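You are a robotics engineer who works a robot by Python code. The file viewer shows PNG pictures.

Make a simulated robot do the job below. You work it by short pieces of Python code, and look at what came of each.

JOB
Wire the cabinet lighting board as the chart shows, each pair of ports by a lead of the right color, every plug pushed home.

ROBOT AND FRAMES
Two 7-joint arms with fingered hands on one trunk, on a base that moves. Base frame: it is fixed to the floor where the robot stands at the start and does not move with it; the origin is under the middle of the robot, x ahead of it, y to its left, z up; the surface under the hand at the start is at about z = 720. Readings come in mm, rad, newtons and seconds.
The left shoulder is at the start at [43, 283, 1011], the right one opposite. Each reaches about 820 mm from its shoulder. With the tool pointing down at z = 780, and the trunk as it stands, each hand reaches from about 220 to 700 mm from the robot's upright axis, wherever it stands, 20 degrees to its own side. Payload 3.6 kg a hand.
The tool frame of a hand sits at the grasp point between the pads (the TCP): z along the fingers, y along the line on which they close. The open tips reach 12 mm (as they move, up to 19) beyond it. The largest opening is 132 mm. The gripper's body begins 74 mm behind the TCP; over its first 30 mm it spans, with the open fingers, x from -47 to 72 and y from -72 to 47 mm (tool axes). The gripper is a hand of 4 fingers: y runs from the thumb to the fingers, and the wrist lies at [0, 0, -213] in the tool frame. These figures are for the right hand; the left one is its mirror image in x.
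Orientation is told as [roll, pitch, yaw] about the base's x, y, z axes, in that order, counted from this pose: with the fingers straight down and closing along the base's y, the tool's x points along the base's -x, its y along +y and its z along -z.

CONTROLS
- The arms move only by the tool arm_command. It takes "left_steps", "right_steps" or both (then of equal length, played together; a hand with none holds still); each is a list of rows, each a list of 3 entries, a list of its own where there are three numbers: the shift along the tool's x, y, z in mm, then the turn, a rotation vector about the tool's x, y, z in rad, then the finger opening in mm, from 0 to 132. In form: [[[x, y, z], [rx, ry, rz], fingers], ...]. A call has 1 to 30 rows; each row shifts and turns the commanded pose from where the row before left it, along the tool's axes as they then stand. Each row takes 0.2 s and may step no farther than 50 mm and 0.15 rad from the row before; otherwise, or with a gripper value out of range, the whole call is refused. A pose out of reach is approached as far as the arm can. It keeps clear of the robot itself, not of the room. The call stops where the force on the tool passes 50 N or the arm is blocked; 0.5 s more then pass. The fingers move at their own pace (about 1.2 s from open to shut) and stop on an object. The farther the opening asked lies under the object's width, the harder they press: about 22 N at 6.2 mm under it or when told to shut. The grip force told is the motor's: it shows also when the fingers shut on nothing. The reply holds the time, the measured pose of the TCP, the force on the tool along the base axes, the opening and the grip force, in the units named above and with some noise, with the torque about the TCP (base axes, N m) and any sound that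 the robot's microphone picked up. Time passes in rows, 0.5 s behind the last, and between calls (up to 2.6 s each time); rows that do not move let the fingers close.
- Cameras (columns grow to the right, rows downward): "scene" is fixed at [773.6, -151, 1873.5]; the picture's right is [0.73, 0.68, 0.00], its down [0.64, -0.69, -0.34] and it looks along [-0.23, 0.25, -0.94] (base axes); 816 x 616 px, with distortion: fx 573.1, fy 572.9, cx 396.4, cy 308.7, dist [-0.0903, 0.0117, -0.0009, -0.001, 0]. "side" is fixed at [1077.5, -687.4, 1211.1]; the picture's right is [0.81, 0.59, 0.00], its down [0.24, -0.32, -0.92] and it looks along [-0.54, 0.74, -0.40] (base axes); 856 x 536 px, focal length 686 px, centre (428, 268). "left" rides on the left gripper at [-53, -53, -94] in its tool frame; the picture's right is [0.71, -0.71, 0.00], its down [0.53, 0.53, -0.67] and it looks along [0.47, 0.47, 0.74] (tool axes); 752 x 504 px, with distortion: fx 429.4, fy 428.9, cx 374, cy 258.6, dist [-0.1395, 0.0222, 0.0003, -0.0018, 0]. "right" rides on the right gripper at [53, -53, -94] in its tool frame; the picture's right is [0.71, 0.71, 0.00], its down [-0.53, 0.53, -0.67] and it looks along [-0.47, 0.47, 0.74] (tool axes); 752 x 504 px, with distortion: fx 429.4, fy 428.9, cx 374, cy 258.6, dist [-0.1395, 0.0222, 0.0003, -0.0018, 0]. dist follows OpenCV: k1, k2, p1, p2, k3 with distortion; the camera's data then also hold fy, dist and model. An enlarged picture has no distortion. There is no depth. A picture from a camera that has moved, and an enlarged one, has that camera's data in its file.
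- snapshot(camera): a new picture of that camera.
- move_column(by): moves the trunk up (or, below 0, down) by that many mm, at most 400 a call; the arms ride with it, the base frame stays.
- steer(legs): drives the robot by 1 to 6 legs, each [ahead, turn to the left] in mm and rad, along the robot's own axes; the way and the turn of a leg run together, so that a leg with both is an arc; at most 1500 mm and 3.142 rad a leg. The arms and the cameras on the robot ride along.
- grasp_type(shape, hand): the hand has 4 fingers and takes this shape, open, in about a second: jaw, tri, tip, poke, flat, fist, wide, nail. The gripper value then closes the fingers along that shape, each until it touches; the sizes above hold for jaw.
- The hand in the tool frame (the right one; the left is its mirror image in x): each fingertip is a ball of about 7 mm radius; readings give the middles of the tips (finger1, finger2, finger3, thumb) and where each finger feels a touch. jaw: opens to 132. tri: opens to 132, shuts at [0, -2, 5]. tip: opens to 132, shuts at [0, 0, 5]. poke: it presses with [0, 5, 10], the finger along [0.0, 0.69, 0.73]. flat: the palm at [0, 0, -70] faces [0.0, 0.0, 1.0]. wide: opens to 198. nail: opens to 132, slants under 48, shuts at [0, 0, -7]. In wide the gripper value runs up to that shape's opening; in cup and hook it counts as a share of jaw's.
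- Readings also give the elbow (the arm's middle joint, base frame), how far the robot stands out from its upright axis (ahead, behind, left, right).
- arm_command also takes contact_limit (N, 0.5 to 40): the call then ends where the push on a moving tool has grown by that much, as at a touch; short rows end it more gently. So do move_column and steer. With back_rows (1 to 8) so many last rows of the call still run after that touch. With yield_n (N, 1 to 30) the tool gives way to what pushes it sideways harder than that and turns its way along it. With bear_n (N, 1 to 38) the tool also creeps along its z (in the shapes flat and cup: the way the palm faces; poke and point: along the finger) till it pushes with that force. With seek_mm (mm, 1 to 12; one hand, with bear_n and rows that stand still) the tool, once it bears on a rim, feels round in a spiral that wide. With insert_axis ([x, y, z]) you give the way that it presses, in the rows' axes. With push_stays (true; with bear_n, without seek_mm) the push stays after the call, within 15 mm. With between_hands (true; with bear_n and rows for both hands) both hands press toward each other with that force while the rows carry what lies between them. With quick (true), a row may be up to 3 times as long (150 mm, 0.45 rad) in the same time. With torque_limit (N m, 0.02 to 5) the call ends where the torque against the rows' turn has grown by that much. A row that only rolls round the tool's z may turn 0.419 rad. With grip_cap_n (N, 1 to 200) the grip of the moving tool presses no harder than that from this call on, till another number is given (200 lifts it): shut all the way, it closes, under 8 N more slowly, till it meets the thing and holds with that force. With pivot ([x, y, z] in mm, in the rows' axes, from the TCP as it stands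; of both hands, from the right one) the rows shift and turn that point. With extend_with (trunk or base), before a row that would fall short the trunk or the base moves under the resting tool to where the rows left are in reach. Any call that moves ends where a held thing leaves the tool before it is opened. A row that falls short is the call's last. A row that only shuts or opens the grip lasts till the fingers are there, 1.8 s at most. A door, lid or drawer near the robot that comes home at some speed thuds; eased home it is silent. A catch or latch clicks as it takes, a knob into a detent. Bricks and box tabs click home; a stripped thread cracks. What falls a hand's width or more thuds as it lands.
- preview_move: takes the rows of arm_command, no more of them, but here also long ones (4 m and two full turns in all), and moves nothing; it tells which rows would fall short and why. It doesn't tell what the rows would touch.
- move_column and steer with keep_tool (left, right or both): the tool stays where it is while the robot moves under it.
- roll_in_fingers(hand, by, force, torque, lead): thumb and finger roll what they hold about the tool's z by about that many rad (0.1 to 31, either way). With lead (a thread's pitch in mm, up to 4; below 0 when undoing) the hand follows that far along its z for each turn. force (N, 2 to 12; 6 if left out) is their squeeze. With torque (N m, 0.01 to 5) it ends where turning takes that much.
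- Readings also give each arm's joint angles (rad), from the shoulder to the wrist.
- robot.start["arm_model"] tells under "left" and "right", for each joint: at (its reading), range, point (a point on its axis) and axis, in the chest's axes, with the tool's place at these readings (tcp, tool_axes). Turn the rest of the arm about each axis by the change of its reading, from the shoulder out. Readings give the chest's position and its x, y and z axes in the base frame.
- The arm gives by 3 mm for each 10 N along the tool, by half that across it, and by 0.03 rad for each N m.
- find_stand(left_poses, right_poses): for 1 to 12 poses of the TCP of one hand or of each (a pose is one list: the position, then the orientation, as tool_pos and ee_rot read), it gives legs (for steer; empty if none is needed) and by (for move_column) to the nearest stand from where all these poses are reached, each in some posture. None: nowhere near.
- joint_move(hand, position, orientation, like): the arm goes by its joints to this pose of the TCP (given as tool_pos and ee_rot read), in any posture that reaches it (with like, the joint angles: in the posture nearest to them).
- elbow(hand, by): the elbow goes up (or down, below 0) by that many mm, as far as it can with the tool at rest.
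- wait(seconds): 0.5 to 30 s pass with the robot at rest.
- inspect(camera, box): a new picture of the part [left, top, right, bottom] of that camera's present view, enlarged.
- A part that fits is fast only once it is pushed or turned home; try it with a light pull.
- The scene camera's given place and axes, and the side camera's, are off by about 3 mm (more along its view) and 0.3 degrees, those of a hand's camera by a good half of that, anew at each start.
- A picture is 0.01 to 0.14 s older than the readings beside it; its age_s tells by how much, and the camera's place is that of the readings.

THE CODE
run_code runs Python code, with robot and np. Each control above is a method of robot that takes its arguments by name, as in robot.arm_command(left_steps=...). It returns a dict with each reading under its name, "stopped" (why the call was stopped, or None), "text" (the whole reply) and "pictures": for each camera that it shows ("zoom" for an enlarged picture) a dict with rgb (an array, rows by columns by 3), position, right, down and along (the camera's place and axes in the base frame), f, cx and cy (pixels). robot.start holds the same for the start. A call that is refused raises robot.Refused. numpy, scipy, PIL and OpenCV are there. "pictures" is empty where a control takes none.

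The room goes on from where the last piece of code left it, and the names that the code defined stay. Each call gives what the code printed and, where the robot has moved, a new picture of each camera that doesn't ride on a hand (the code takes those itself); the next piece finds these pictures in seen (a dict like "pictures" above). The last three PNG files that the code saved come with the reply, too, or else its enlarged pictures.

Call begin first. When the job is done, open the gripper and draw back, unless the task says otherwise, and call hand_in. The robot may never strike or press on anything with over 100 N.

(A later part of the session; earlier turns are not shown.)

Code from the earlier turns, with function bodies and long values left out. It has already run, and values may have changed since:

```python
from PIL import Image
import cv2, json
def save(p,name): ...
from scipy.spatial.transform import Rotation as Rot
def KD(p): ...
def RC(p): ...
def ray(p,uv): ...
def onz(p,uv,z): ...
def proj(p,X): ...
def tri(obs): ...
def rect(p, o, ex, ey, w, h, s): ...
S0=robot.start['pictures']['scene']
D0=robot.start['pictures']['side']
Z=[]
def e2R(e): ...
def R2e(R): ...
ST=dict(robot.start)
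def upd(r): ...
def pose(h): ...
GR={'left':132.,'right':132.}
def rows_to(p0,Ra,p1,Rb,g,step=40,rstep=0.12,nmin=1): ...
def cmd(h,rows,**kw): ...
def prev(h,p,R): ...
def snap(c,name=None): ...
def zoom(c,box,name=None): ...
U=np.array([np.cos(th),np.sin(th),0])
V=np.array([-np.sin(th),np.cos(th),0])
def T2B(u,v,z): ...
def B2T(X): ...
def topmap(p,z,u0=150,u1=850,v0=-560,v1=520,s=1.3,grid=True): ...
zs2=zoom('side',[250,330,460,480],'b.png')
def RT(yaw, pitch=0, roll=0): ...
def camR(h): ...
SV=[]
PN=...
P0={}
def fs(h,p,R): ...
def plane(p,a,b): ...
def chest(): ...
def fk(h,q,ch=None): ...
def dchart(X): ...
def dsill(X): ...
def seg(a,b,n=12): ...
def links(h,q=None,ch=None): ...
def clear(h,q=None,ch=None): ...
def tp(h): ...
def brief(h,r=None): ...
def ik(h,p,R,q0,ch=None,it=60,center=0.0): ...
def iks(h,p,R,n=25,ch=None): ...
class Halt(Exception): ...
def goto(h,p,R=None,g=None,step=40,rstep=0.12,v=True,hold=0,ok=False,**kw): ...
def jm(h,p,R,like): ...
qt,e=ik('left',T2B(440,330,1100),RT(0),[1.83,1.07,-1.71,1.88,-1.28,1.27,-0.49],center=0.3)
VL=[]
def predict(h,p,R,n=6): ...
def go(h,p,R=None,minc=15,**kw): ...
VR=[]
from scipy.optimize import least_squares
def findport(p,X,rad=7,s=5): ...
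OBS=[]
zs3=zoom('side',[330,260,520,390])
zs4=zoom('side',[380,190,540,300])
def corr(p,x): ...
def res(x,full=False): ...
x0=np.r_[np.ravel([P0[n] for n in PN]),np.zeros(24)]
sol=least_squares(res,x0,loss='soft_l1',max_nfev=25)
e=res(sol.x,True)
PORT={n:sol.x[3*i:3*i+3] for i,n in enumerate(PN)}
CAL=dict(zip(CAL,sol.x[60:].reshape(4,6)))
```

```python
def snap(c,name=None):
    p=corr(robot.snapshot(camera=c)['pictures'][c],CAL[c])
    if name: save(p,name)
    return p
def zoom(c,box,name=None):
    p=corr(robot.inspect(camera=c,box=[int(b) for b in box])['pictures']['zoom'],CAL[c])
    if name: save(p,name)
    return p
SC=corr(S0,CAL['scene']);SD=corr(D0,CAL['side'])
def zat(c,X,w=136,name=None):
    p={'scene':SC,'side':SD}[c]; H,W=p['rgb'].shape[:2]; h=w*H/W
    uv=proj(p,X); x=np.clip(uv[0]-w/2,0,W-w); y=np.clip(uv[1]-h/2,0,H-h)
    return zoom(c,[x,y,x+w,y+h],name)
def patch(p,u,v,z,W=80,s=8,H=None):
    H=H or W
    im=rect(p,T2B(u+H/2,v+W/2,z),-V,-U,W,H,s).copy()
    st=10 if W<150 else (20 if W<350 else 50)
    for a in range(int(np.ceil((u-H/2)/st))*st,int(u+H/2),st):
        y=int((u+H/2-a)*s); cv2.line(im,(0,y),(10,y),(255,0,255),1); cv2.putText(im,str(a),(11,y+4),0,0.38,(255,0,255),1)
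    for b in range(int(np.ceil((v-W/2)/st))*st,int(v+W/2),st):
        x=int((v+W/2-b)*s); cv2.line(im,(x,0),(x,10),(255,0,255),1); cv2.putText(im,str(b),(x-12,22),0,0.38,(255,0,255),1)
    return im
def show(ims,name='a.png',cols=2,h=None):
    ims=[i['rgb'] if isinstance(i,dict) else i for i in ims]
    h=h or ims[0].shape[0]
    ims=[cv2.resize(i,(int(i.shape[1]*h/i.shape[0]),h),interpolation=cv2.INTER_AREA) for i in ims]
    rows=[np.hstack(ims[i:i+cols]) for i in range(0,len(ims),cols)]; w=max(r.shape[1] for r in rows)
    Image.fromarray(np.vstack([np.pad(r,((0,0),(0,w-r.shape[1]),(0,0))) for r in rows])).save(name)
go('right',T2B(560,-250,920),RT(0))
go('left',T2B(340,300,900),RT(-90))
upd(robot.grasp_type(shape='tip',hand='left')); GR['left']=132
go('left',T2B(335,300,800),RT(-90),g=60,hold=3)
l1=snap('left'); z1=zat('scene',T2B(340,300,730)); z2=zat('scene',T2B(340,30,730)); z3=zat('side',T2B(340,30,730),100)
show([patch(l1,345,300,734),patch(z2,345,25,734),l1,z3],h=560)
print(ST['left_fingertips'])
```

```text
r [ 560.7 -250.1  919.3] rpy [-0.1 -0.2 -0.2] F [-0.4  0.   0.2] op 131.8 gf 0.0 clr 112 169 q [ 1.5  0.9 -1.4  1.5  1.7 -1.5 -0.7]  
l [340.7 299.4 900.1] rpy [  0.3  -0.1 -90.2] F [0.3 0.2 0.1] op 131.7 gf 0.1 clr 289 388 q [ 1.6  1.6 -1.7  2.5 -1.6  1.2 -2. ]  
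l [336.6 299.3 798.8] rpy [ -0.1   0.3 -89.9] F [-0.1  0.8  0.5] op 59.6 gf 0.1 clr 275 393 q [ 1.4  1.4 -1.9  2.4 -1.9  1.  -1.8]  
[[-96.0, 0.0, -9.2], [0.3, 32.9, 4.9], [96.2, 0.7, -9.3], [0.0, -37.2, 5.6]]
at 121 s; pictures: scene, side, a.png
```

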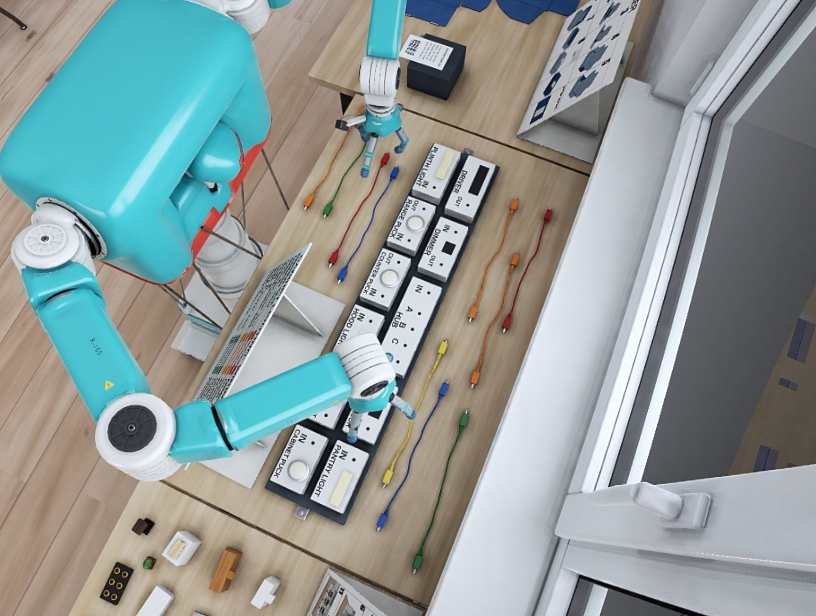

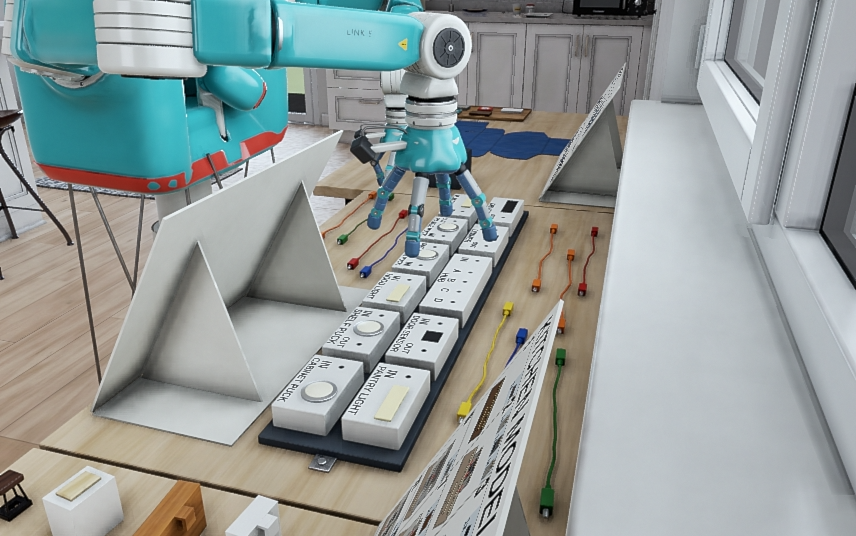

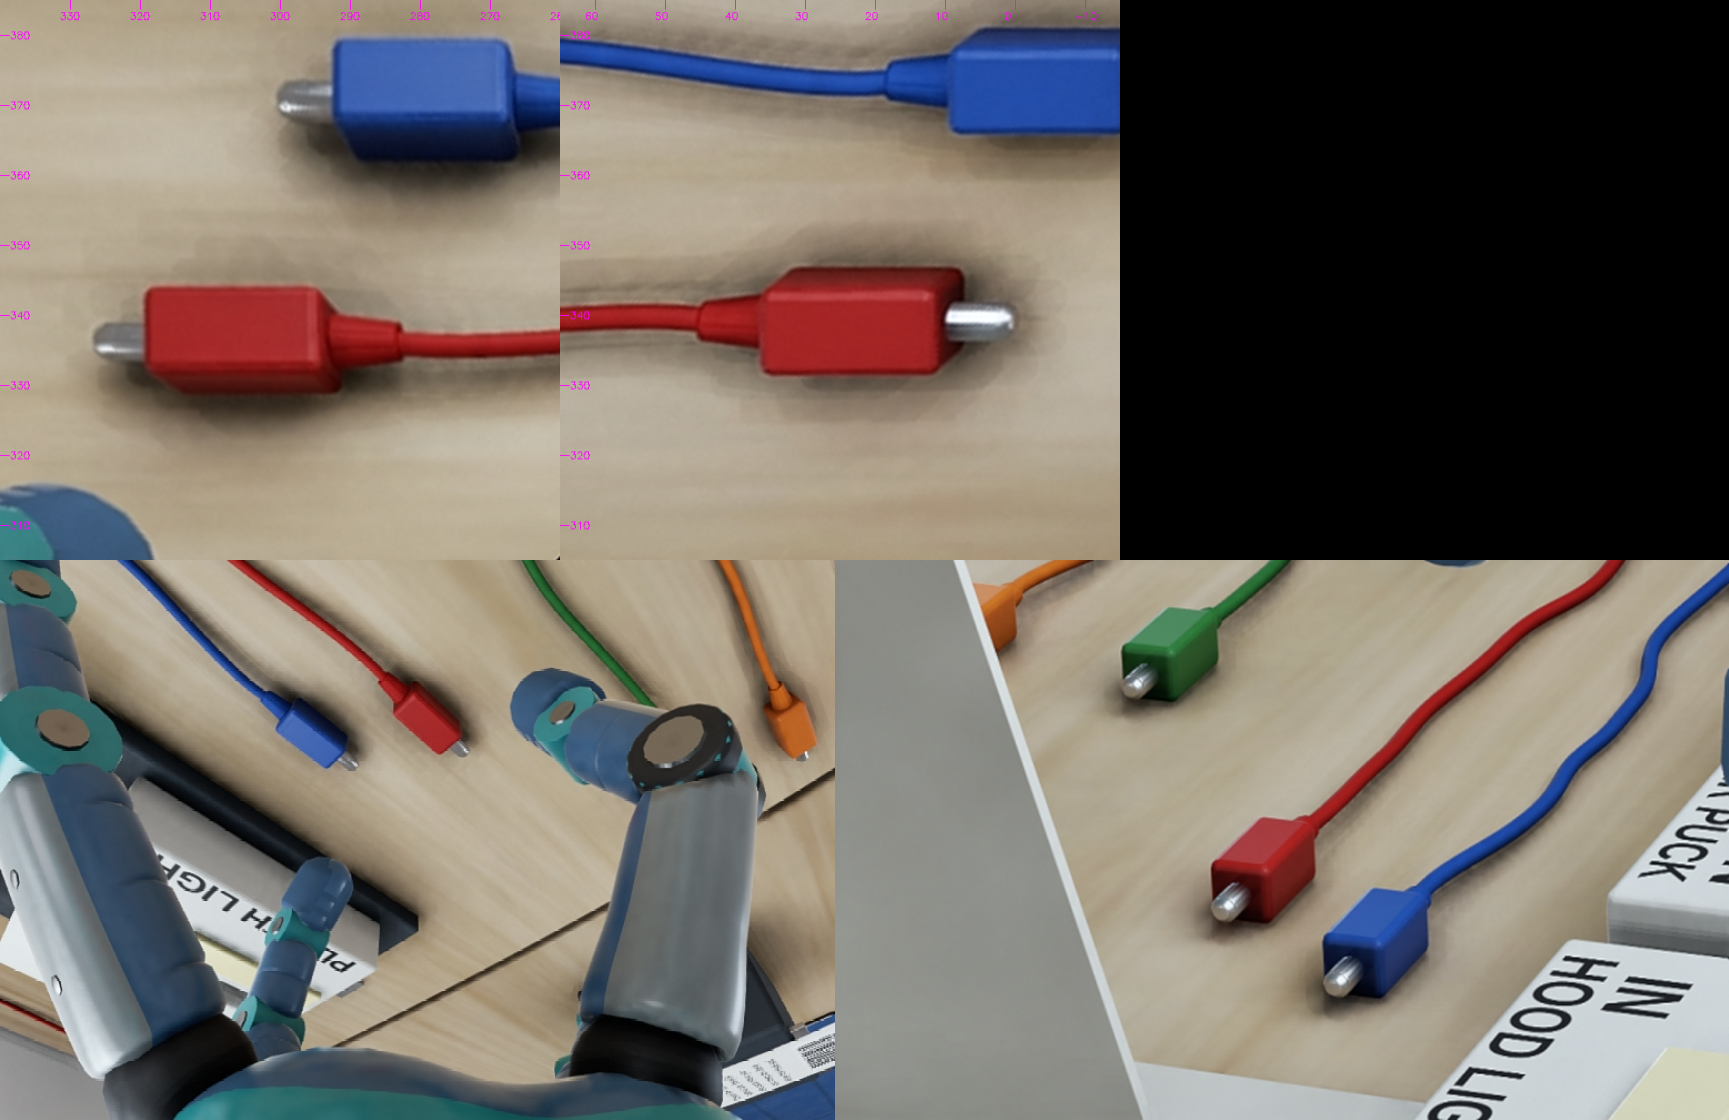

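```python
def tips(h): return np.array(ST[h+'_fingertips'])
def pinch(h):
    t=tips(h); return (t[1]+t[3])/2
def settle(h,p,R,n=2,tol=0.7,**kw):
    for i in range(n):
        goto(h,p,R,v=False,hold=1,**kw)
        if np.linalg.norm(pose(h)[0]-p)<tol: break
cmd('left',[[[0,0,0],[0,0,0],26]]*3); print(tips('left'))
Rg=RT(-90)
goto('left',T2B(338.5,304,750),Rg,hold=1)
l1=snap('left')
r=goto('left',T2B(338.5,304,728),Rg,step=3,contact_limit=3,ok=True); print(r['text'][-400:]); print(tips('left'))
l2=snap('left')
show([l1,l2])
```

```text
[[-93.7  -0.2  -7.1]
 [ -0.1  19.5   4.9]
 [ 94.2  -0.3  -7.9]
 [ -0.9 -20.7   5. ]]
l [338.6 302.7 750.8] rpy [  0.   -0.2 -90.5] F [0.8 0.9 0.6] op 26.1 gf 0.1 clr 277 391 q [ 1.3  1.3 -1.9  2.3 -2.   1.  -1.8]  
l [337.3 305.4 730.7] rpy [  0.1  -0.1 -90. ] F [-0.3  0.5  2.4] op 26.2 gf 0.2 clr 277 391 q [ 1.3  1.3 -1.9  2.2 -2.1  0.9 -1.8] STOP stopped in row 8 (left hand): the force on the tool changed by as much as was asked; the commanded pose now lies on the row's line, as far along as the tool got 
eft (down, up): [-388.0, 288.0]
robot x, y, heading: [40.4, -2.6, 0.348]
stands out: [606.0, 260.0, 611.0, 509.0]
chest position: [47.0, -0.4, 1111.2]
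chest axes: [[0.9402, 0.3378, -0.0439], [-0.3381, 0.9411, 0.0], [0.0413, 0.0148, 0.999]]
stopped in row 8 (left hand): the force on the tool changed by as much as was asked; the commanded pose now lies on the row's line, as far along as the tool got
[[-91.9  -0.1  -5.2]
 [ -0.3  20.1   5. ]
 [ 92.4  -0.3  -5.9]
 [  0.1 -18.4   5.4]]
at 126 s; pictures: scene, side, a.png
```

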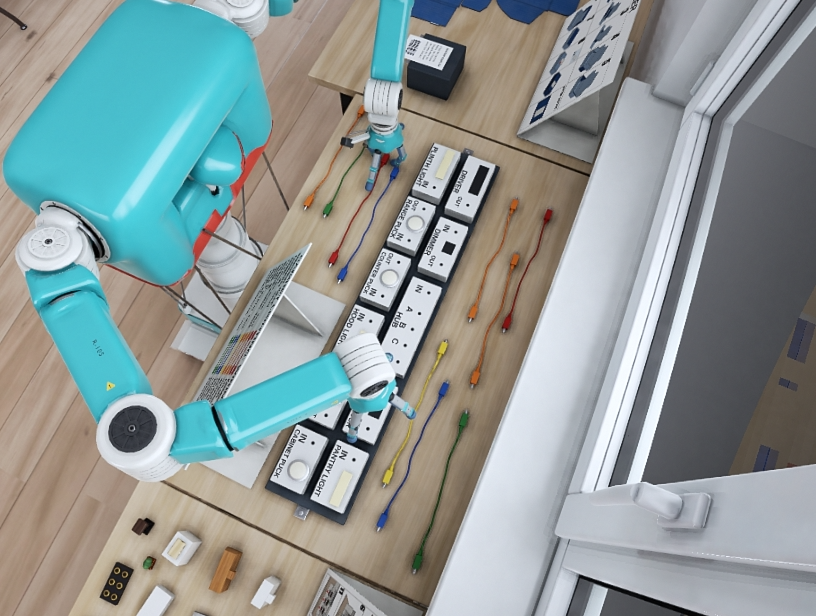

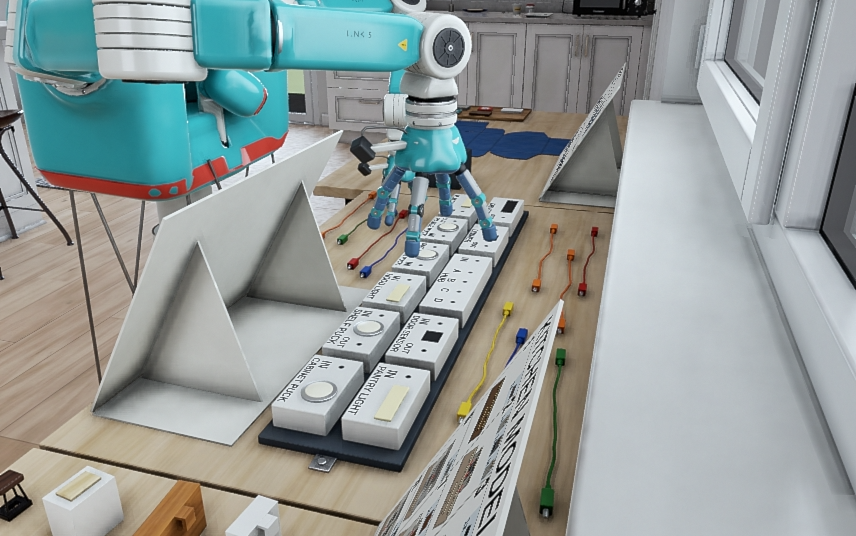

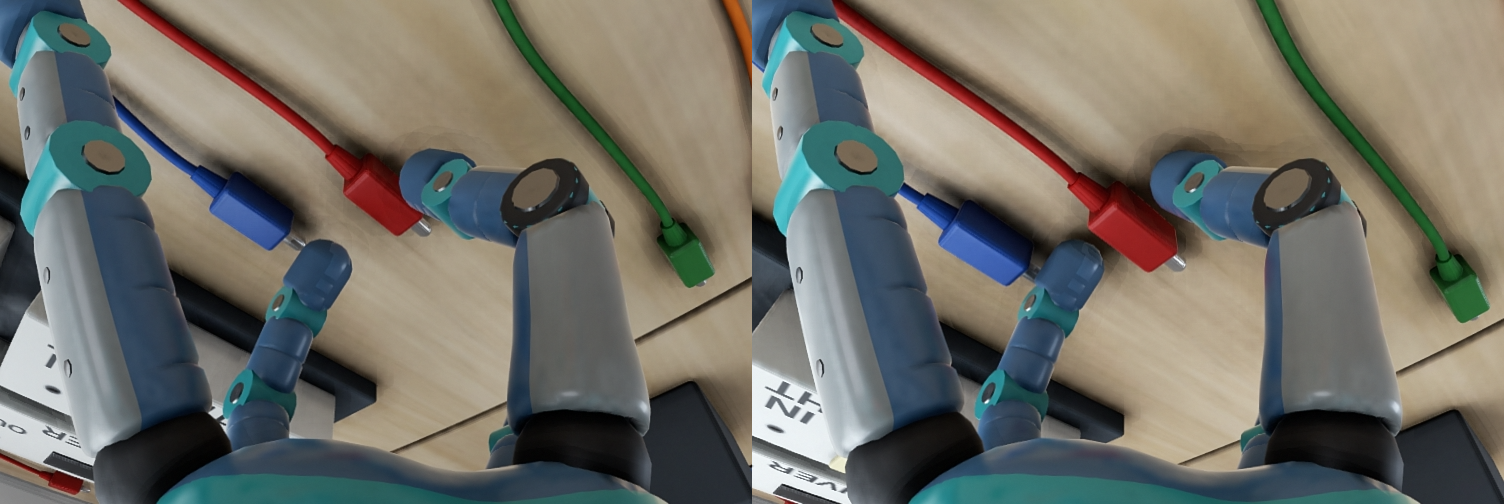

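```python
cmd('left',[[[0,0,-2],[0,0,0],26]])
r=cmd('left',[[[0,0,0],[0,0,0],0]]*2,grip_cap_n=200); brief('left'); print(tips('left'))
print([l for l in r['text'].split('\n') if 'touch' in l or 'feel' in l])
l1=snap('left')
p,R=pose('left')
goto('left',p+T2B(0,-20,100),Rg,step=15,hold=1); print(tips('left'))
l2=snap('left')
z=zat('side',T2B(340,200,780),200); z2=zat('scene',T2B(340,200,780),220)
show([l1,l2,z,z2])
```

```text
l [338.5 305.6 733.2] rpy [  0.1  -0.1 -90. ] F [-0.1 -0.5  0. ] op 10.5 gf 21.7 clr 277 391 q [ 1.3  1.3 -1.9  2.3 -2.1  0.9 -1.8]  
[[-84.5   0.2  -1.1]
 [ -0.3   9.6   4.4]
 [ 83.4  -0.4   1. ]
 [  0.   -9.7   4.5]]
['left_touch: [-, [-0.2, 5.9, 3.9], -, [-0.4, -6.7, 4.0]]']
l [336.8 286.  833.4] rpy [  0.   -0.1 -90.2] F [-0.2 -0.2  0.6] op 10.5 gf 22.1 clr 264 392 q [ 1.5  1.4 -1.8  2.4 -1.8  1.1 -1.8]  
[[-76.    0.1   3.9]
 [ -0.3   9.6   4.4]
 [ 85.2  -0.2   0.4]
 [  0.   -9.7   4.5]]
at 130 s; pictures: scene, side, a.png
```

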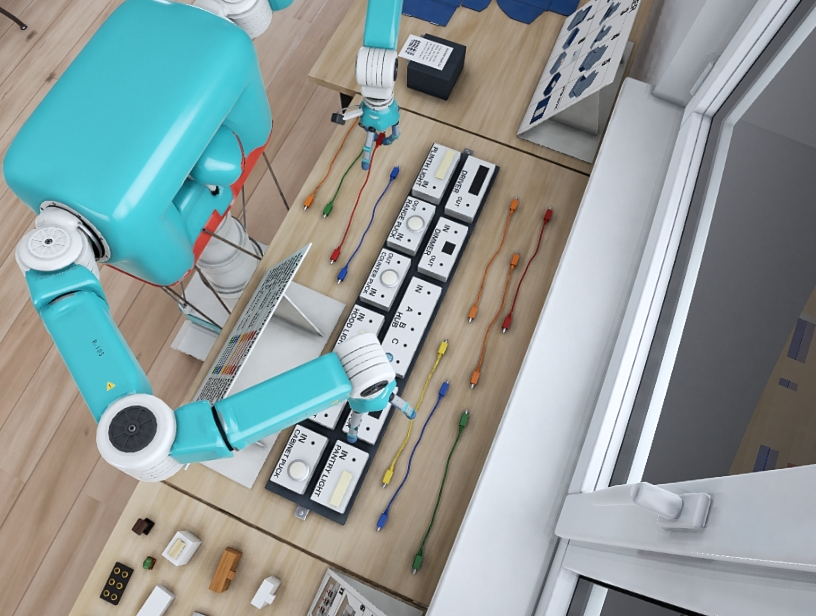

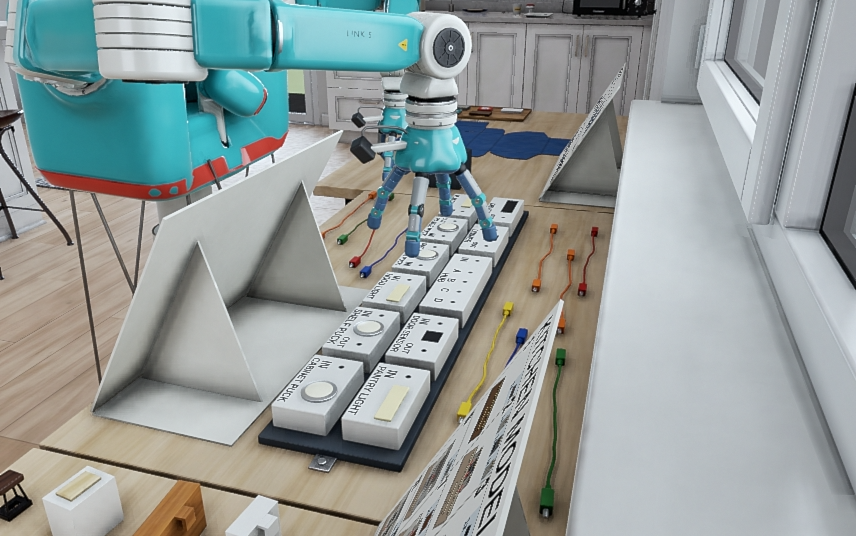

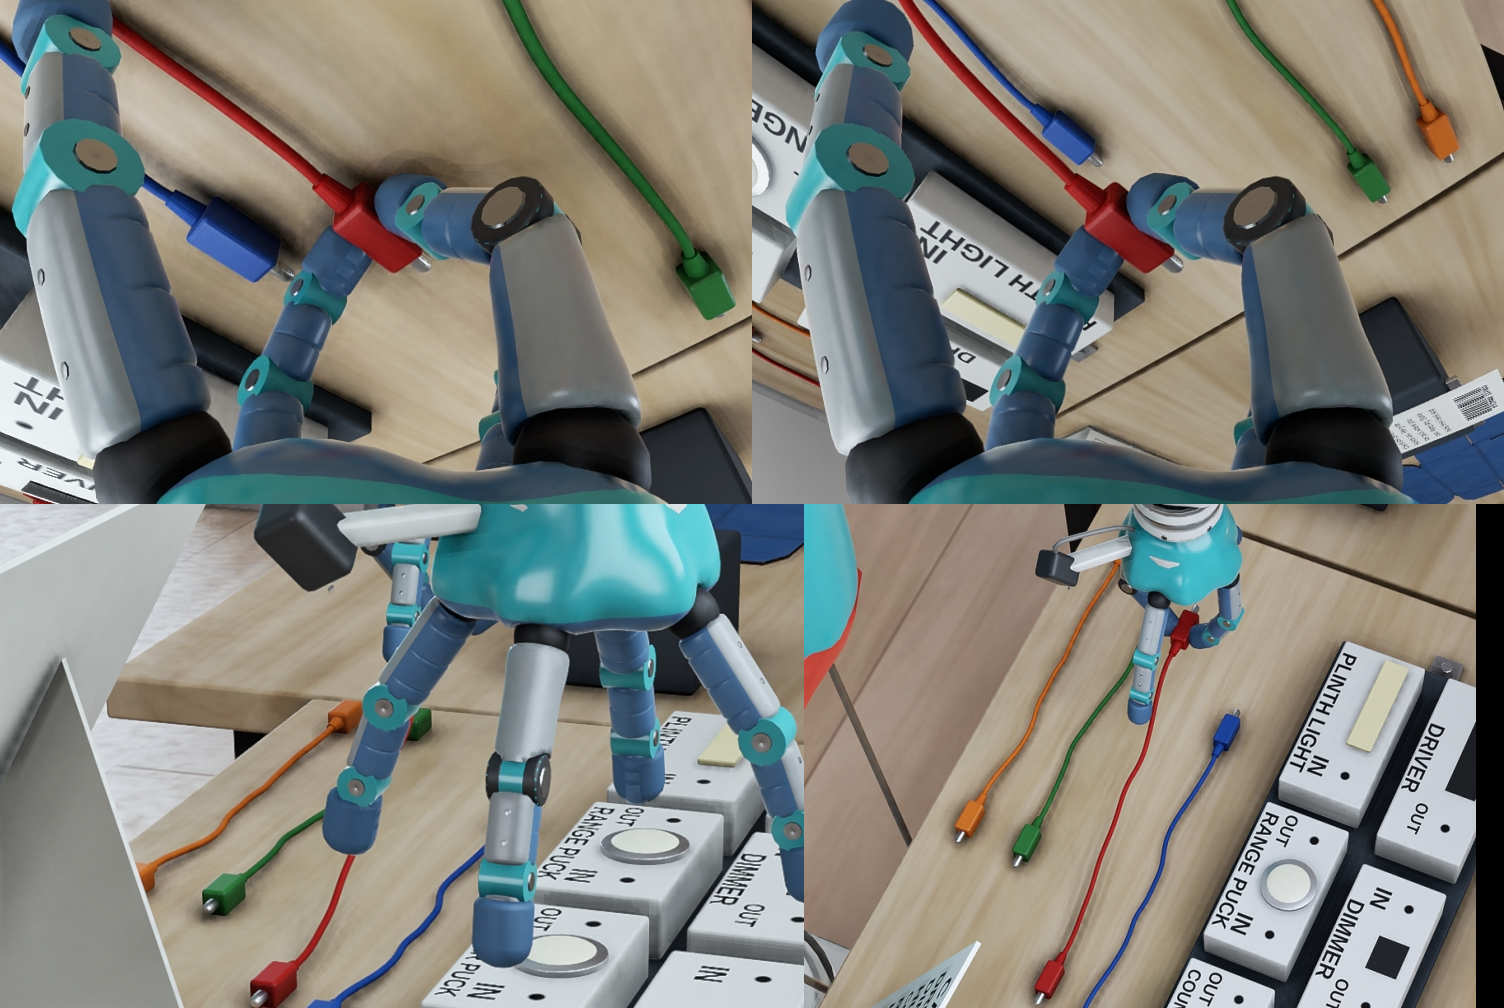

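```python
for i in range(3):
    upd(robot.wait(seconds=2)); print(tips('left').ravel(),ST['left_touch'] if 'left_touch' in ST else None)
PL,PW,PIN=26.,12.6,10.
def plugpts(c,R):
    # R columns: axis toward the pin, width (pinch), normal
    box=np.array([[a*PL/2,b*PW/2,d*PW/2] for a in(-1,1) for b in(-1,1) for d in(-1,1)])
    return c+box@R.T
ED=[(0,1),(0,2),(1,3),(2,3),(4,5),(4,6),(5,7),(6,7),(0,4),(1,5),(2,6),(3,7)]
def overlay(p,c,R,half=110,sc=3,col=(0,255,0)):
    uv=proj(p,plugpts(c,R)); m=proj(p,c); 
    M=np.array([[sc,0,(half-m[0])*sc],[0,sc,(half-m[1])*sc]])
    im=cv2.warpAffine(p['rgb'],M,(int(2*half*sc),int(2*half*sc)),flags=cv2.INTER_CUBIC)
    f=lambda x:tuple(np.round((x-m+half)*sc).astype(int).tolist())
    for a,b in ED: cv2.line(im,f(uv[a]),f(uv[b]),col,1,cv2.LINE_AA)
    a=proj(p,np.array([c+R[:,0]*PL/2,c+R[:,0]*(PL/2+PIN),c-R[:,0]*PL/2,c-R[:,0]*(PL/2+10)]))
    cv2.line(im,f(a[0]),f(a[1]),(255,255,0),1,cv2.LINE_AA);cv2.line(im,f(a[2]),f(a[3]),(255,255,0),1,cv2.LINE_AA)
    return im
def campose(h,p):
    # tool pose that belongs to this (corrected) hand picture
    s=1 if h=='right' else -1
    Rc=np.array([[0.70711,0.70711*s,0],[-0.5265*s,0.5265,-0.6676],[-0.4721*s,0.4721,0.7445]])
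    q=corr(dict(position=np.array([53.*s,-53,-94]),right=Rc[0],down=Rc[1],along=Rc[2]),CAL[h])
    R=RC(p).T@RC(q); return p['position']-R@q['position'],R
def intool(h,p):
    s=1 if h=='right' else -1
    Rc=np.array([[0.70711,0.70711*s,0],[-0.5265*s,0.5265,-0.6676],[-0.4721*s,0.4721,0.7445]])
    q=dict(p);q.update(position=np.array([53.*s,-53,-94]),right=Rc[0],down=Rc[1],along=Rc[2]); return corr(q,CAL[h])
l2=snap('left'); pp,RR=campose('left',l2); print(pp-pose('left')[0],Rot.from_matrix(RR.T@pose('left')[1]).as_rotvec()*1000)
lt=intool('left',l2)
show([overlay(lt,np.array([0.5,0,6.5]),np.eye(3)),zoom('left',[290,140,470,300])],h=660)
```

```text
[-76.    0.1   3.9  -0.3   9.6   4.4  85.2  -0.2   0.4   0.   -9.7   4.5] [None, [-0.1, 6.2, 4.2], None, [0.0, -6.8, 3.6]]
[-76.    0.1   3.9  -0.3   9.6   4.4  85.2  -0.2   0.4   0.   -9.7   4.5] [None, [0.5, 7.3, 4.1], None, [-1.1, -6.8, 4.0]]
[-76.    0.1   3.9  -0.3   9.6   4.4  85.2  -0.2   0.4   0.   -9.7   4.5] [None, [0.3, 5.9, 4.2], None, [-0.1, -6.9, 4.4]]
[-0.  0.  0.] [1.  1.  0.4]
at 136 s; pictures: scene, side, a.png
```

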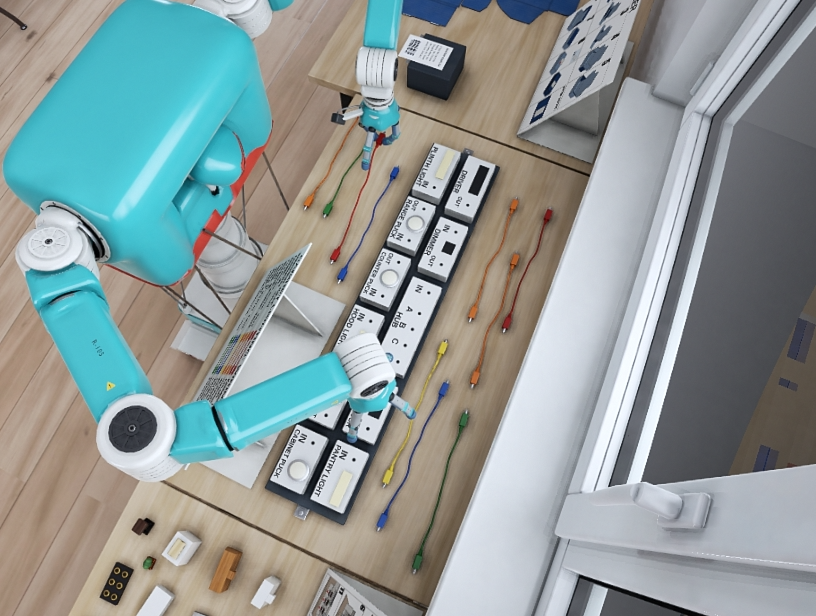

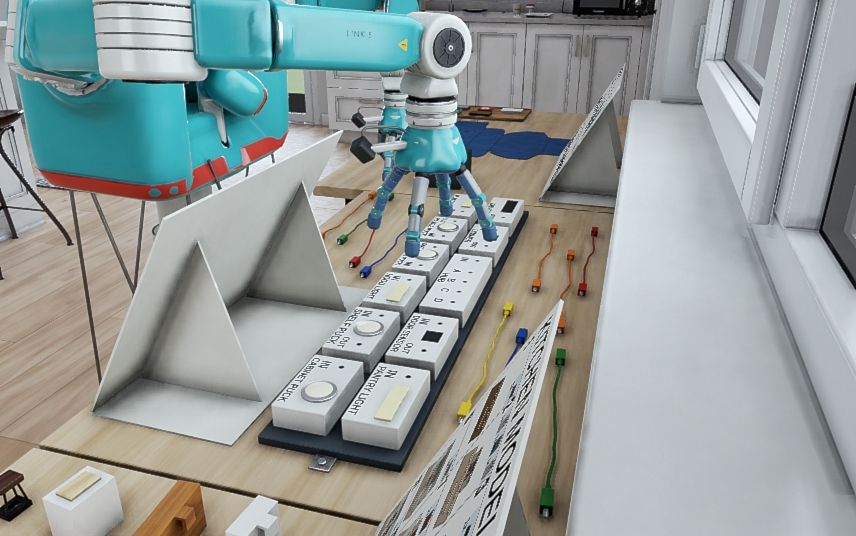

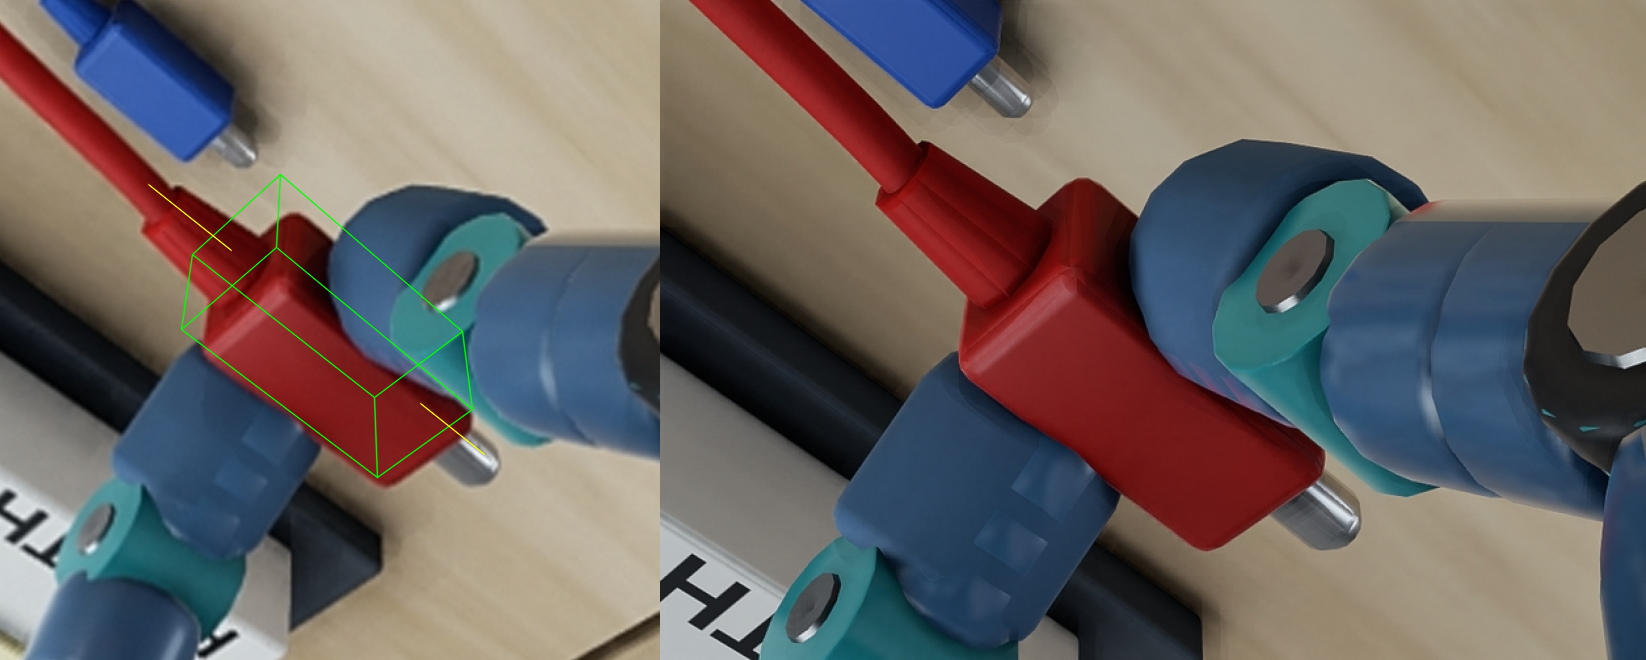

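```python
upd(robot.grasp_type(shape='tip',hand='right')); GR['right']=132
cmd('right',[[[0,0,0],[0,0,0],20]]*3); print(tips('right'))
def Rx(a): return Rot.from_euler('x',np.radians(a)).as_matrix()
def Ry(a): return Rot.from_euler('y',np.radians(a)).as_matrix()
def Rz(a): return Rot.from_euler('z',np.radians(a)).as_matrix()
RA=RT(-115)@Rx(-40); print('zA',B2T(RA[:,2]),'yA',B2T(RA[:,1]),'xA',B2T(RA[:,0]))
pA=T2B(400,130,850)
print(predict('left',pA,RA)); print(prev('left',pA,RA)[:200])
for yb in(-25,155):
    RB=RT(yb); print('xB',B2T(RB[:,0])); print(predict('right',T2B(505,110,880),RB))
```

```text
[[ 91.4   0.1  -5. ]
 [ -0.4  15.4   5.6]
 [-91.   -0.4  -4.4]
 [  0.  -15.8   4.9]]
zA [ 0.6 -0.3 -0.8] yA [ 0.7 -0.3  0.6] xA [0.4 0.9 0. ]
([161, 339], np.float64(0.09480377705703522), array([ 1.4,  1. , -1.8,  2.5, -2.8,  1.2, -1.4]))
left hand would fall short: row 5 (row 5: joint 4, 6 at its end (1 is at the shoulder); short by 24.0 mm and 0.122 rad; another posture of the arm reaches the last pose; with extend_with the robot loo
xB [-0.9  0.4  0. ]
([56, 177], np.float64(0.0004936209390691764), array([ 1.7, -0.1, -1.4,  0.7,  1.7, -1.5, -0. ]))
xB [ 0.9 -0.4  0. ]
([69, 157], np.float64(0.15071659079273023), array([ 1.7, -0.1, -1.3,  0.7,  1.6, -1.5, -3. ]))
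at 140 s; pictures: scene, side
```

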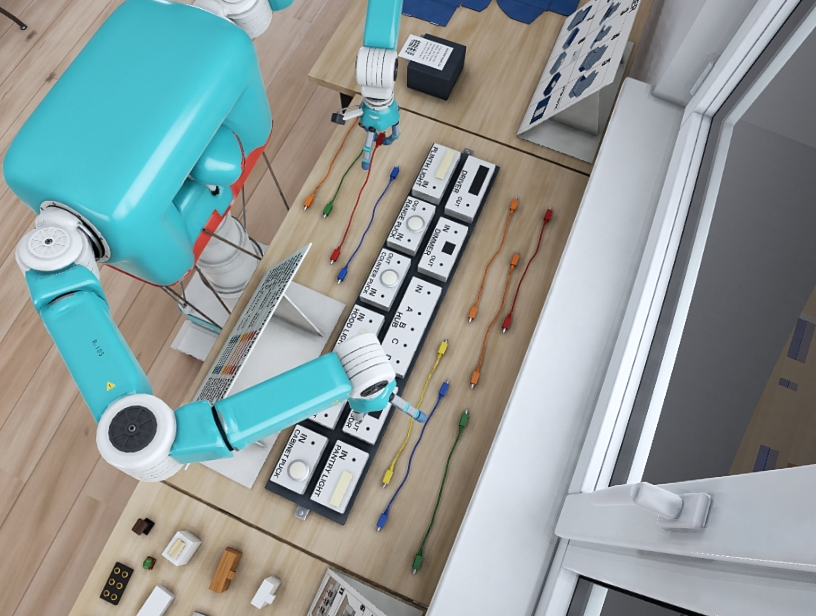

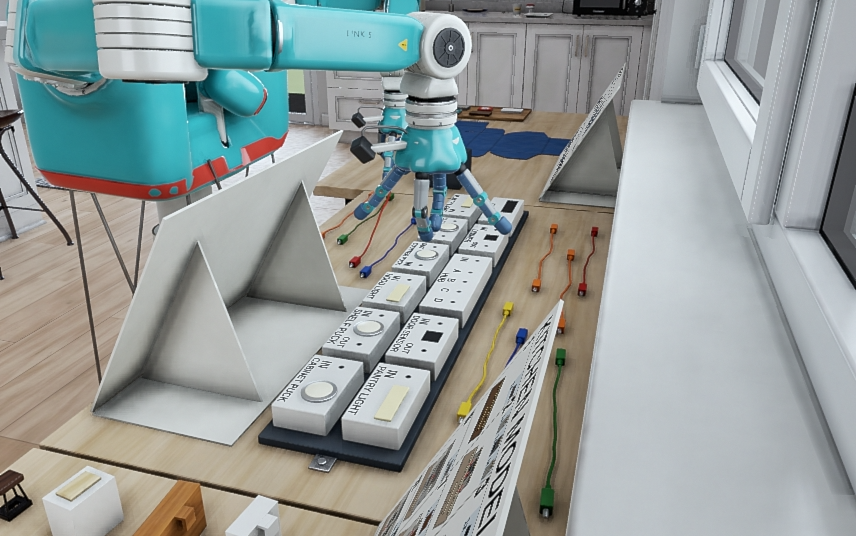

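```python
RA=RT(0)@Rx(40); pA=T2B(460,130,850)
print('zA',B2T(RA[:,2]),predict('left',pA,RA))
go('left',T2B(400,200,850),RT(-45),step=25)
go('left',T2B(440,150,850),RT(0),step=25)
go('left',pA,RA,step=25,hold=1)
RB=RT(90)
go('right',T2B(540,-150,900),RB)
go('right',T2B(470,-20,860),RB,hold=1)
print(tips('left'),tips('right'))
l2=snap('left');z=zat('side',pA,200); z2=zat('scene',pA,220); r2=snap('right')
show([l2,r2,z,z2])
```

```text
zA [-0.  -0.6 -0.8] ([203, 233], np.float64(0.0005336737359585911), array([ 1.4,  1.1, -1.6,  1.9, -1.1,  0.6, -0.9]))
l [401.3 199.9 850.1] rpy [  0.1   0.1 -44.7] F [-0.2 -0.  -0.7] op 10.3 gf 21.9 clr 153 328 q [ 1.6  1.1 -1.7  2.2 -1.6  1.2 -1. ]  
l [440.8 149.2 849.8] rpy [ 0.2  0.2 -0. ] F [ 0.2 -0.2  0.9] op 10.3 gf 22.2 clr 172 253 q [ 1.6  0.9 -1.6  2.  -1.6  1.2 -0.2]  
l [461.1 129.4 851.2] rpy [-40.2  -0.2  -0.2] F [ 0.2  0.5 -0.1] op 10.7 gf 22.3 clr 203 234 q [ 1.2  1.1 -1.4  1.9 -1.2  0.7 -0.8]  
r [ 540.4 -151.3  899.4] rpy [ 0.1  0.  90. ] F [ 0.4 -0.4  0.2] op 20.3 gf 0.1 clr 93 161 q [ 1.5  0.7 -1.4  1.5  1.6 -1.5 -2. ]  
r [469.6 -20.3 858.2] rpy [ 0.1  0.2 90.3] F [ 0.2 -0.9  0.2] op 20.3 gf 0.1 clr 59 223 q [ 1.6  0.4 -1.4  1.5  1.6 -1.4 -1.7]  
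[[-74.9   0.5   4.7]
 [ -0.3   9.6   4.4]
 [ 85.2  -0.2   0.4]
 [  0.   -9.7   4.5]] [[ 89.7   0.3  -3.7]
 [  0.   16.7   4.4]
 [-90.1   0.2  -3.3]
 [  0.  -17.1   4.3]]
at 151 s; pictures: scene, side, a.png
```

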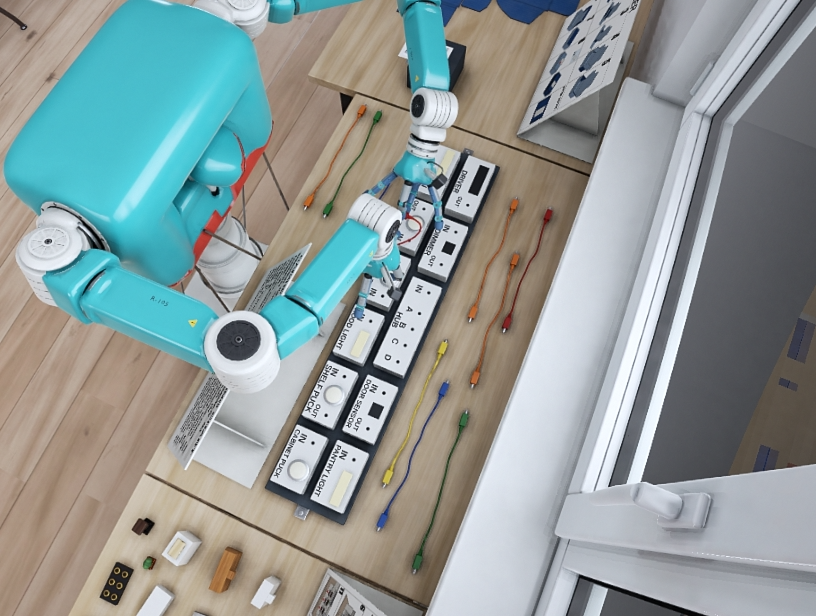

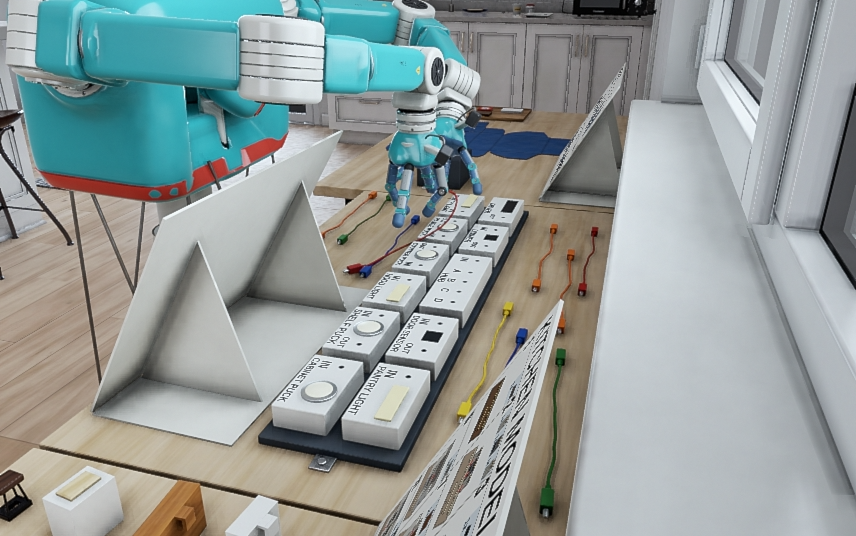

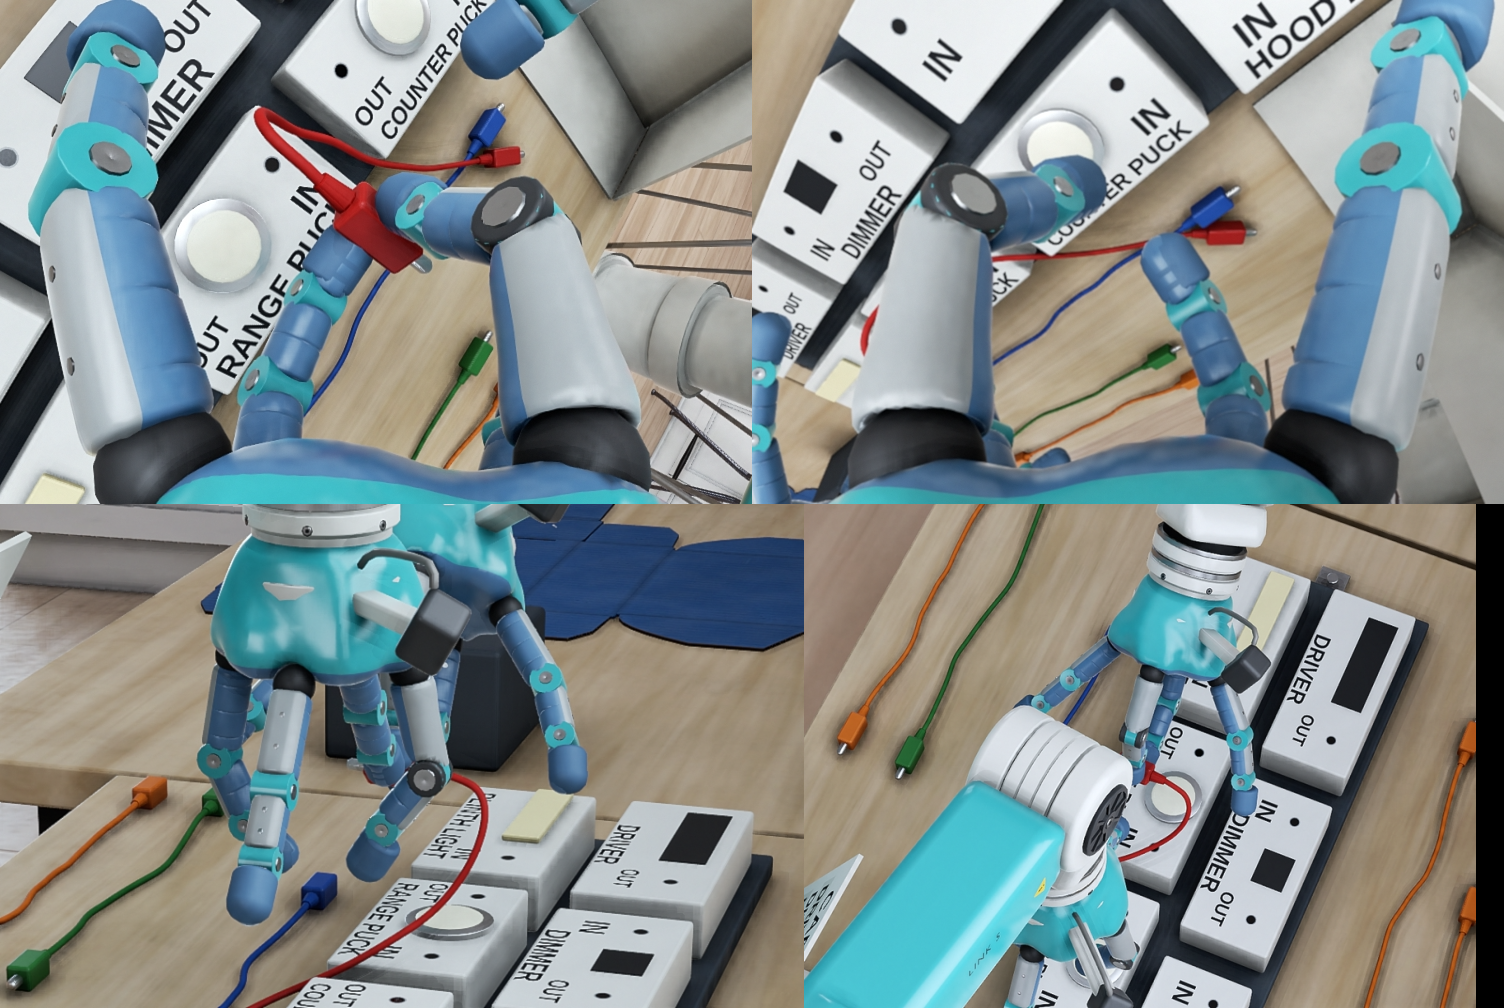

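```python
def onplane(p,uv,n,d):
    r_=ray(p,uv)[0];o=np.array(p['position']);n=np.array(n,float);return o+r_*(d-n@o)/(n@r_)
rt=intool('right',r2);lt=intool('left',l2)
for yy in(-7,-8.5): print('B idle PIP',onplane(rt,(629,159),[0,1,0],yy),'DIP',onplane(rt,(649,39),[0,1,0],yy))
print('A thumb PIP',onplane(lt,(510,203),[1,0,0],-8),'DIP',onplane(lt,(415,204),[1,0,0],-7))
print('A finger DIP',onplane(lt,(297,287),[1,0,0],-7),'PIP',onplane(lt,(255,380),[1,0,0],-8))
def sil(c,R,p,rr=1.2):
    box=np.array([[a*(PL/2-rr),b*(PW/2-rr),d*(PW/2-rr)] for a in(-1,1) for b in(-1,1) for d in(-1,1)])
    return proj(p,c+box@R.T)
z=zoom('left',[290,140,470,300]); zt=intool('left',z); zt.update(f=z['f'],cx=z['cx'],cy=z['cy']); print(z['f'],z['cx'],z['cy'],z['rgb'].shape,z.get('dist'),z.get('fy'))
show([overlay(lt,np.array([4.,0,5.5]),Rx(15)@Ry(0)),overlay(lt,np.array([4.,0,5.5]),Rx(-15)@Ry(0))])
```

```text
B idle PIP [ 59.7  -7.  -42.3] DIP [ 76.   -7.  -19.3]
B idle PIP [ 59.5  -8.5 -44.1] DIP [ 75.3  -8.5 -21.8]
A thumb PIP [ -8.  -40.6 -35.1] DIP [ -7.  -20.3 -13.6]
A finger DIP [-7.  23.5 -9.5] PIP [ -8.   33.9 -35.8]
1327.0 356.2 374.1 (503, 752, 3) None None
at 151 s; pictures: a.png
```

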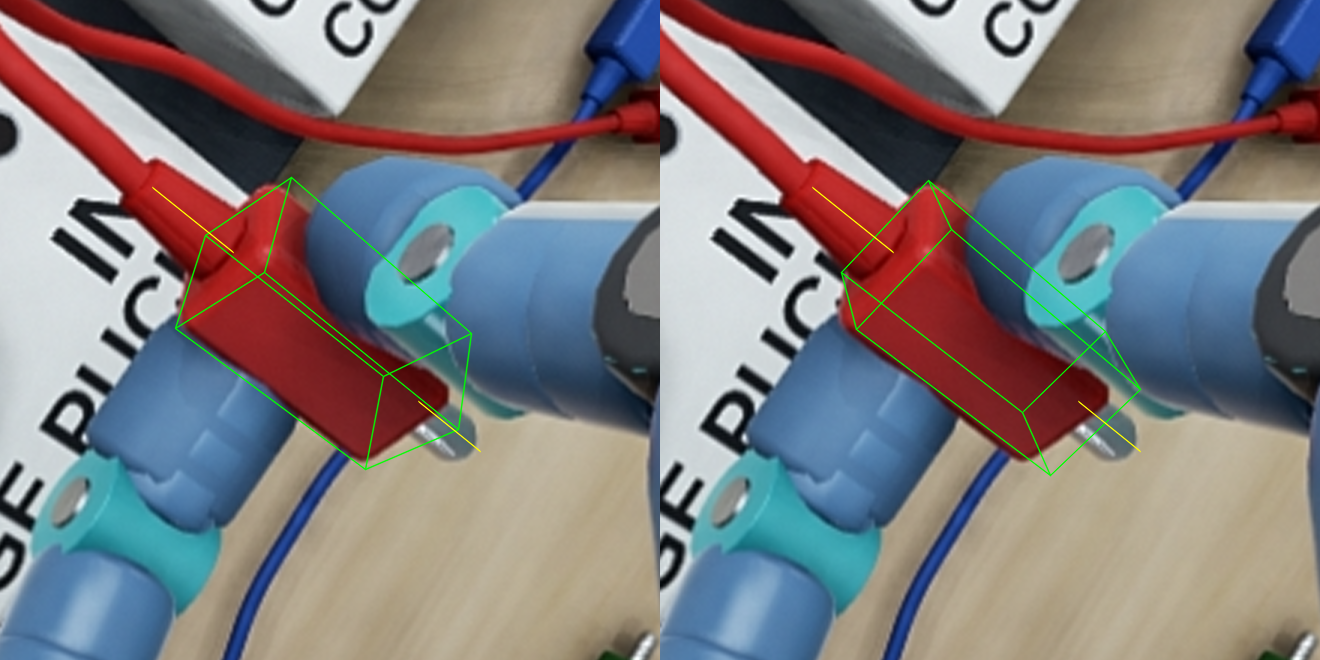

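```python
def pusher(hB,side):
    t=tips(hB); t=t[0] if t[0][0]*side>0 else t[2]
    return t-5*np.array([side*0.64,0,0.77])
def Bpos(hA,hB,side,Q,RB):
    pA,RA=pose(hA); return pA+RA@np.array(Q,float)-RB@pusher(hB,side)
def Qarc(t,s,rho=23,e=10.5,c=(0,0,4.5)):
    t=np.radians(t); return np.array(c)+rho*np.array([s*np.cos(t),0,np.sin(t)])+e*np.array([s*np.sin(t),0,-np.cos(t)])
cmd('left',[[[0,0,0],[0,0,0],0]]*3,grip_cap_n=6); brief('left'); print(tips('left'))
go('right',Bpos('left','right',-1,[29,-45,-15],RB),RB,step=20,contact_limit=5)
go('right',Bpos('left','right',-1,[27,0,-14],RB),RB,step=10,contact_limit=5)
l2=snap('left');z=zat('side',pA,140); z2=zat('scene',pA,140); r2=snap('right')
show([l2,r2,z,z2])
```

```text
l [460.1 130.  850.5] rpy [-40.2  -0.2  -0.2] F [-0.4 -0.2 -0.2] op 9.3 gf 6.4 clr 202 234 q [ 1.2  1.1 -1.4  1.9 -1.2  0.7 -0.8]  
[[-74.9   0.5   4.7]
 [ -0.8   9.5   4.8]
 [ 85.2  -0.2   0.4]
 [ -0.1 -10.4   4.7]]
r [430.8  19.1 883.6] rpy [-0.1  0.  90.1] F [0.6 0.2 0.6] op 20.3 gf 0.0 clr 52 264 q [ 1.6  0.3 -1.4  1.6  1.6 -1.5 -1.6]  
r [433.9  52.2 854.2] rpy [-0.1  0.  90.1] F [-0.3  0.   0.5] op 20.3 gf 0.0 clr 61 259 q [ 1.6  0.2 -1.4  1.4  1.5 -1.4 -1.6]
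at 157 s; pictures: scene, side, a.png
```

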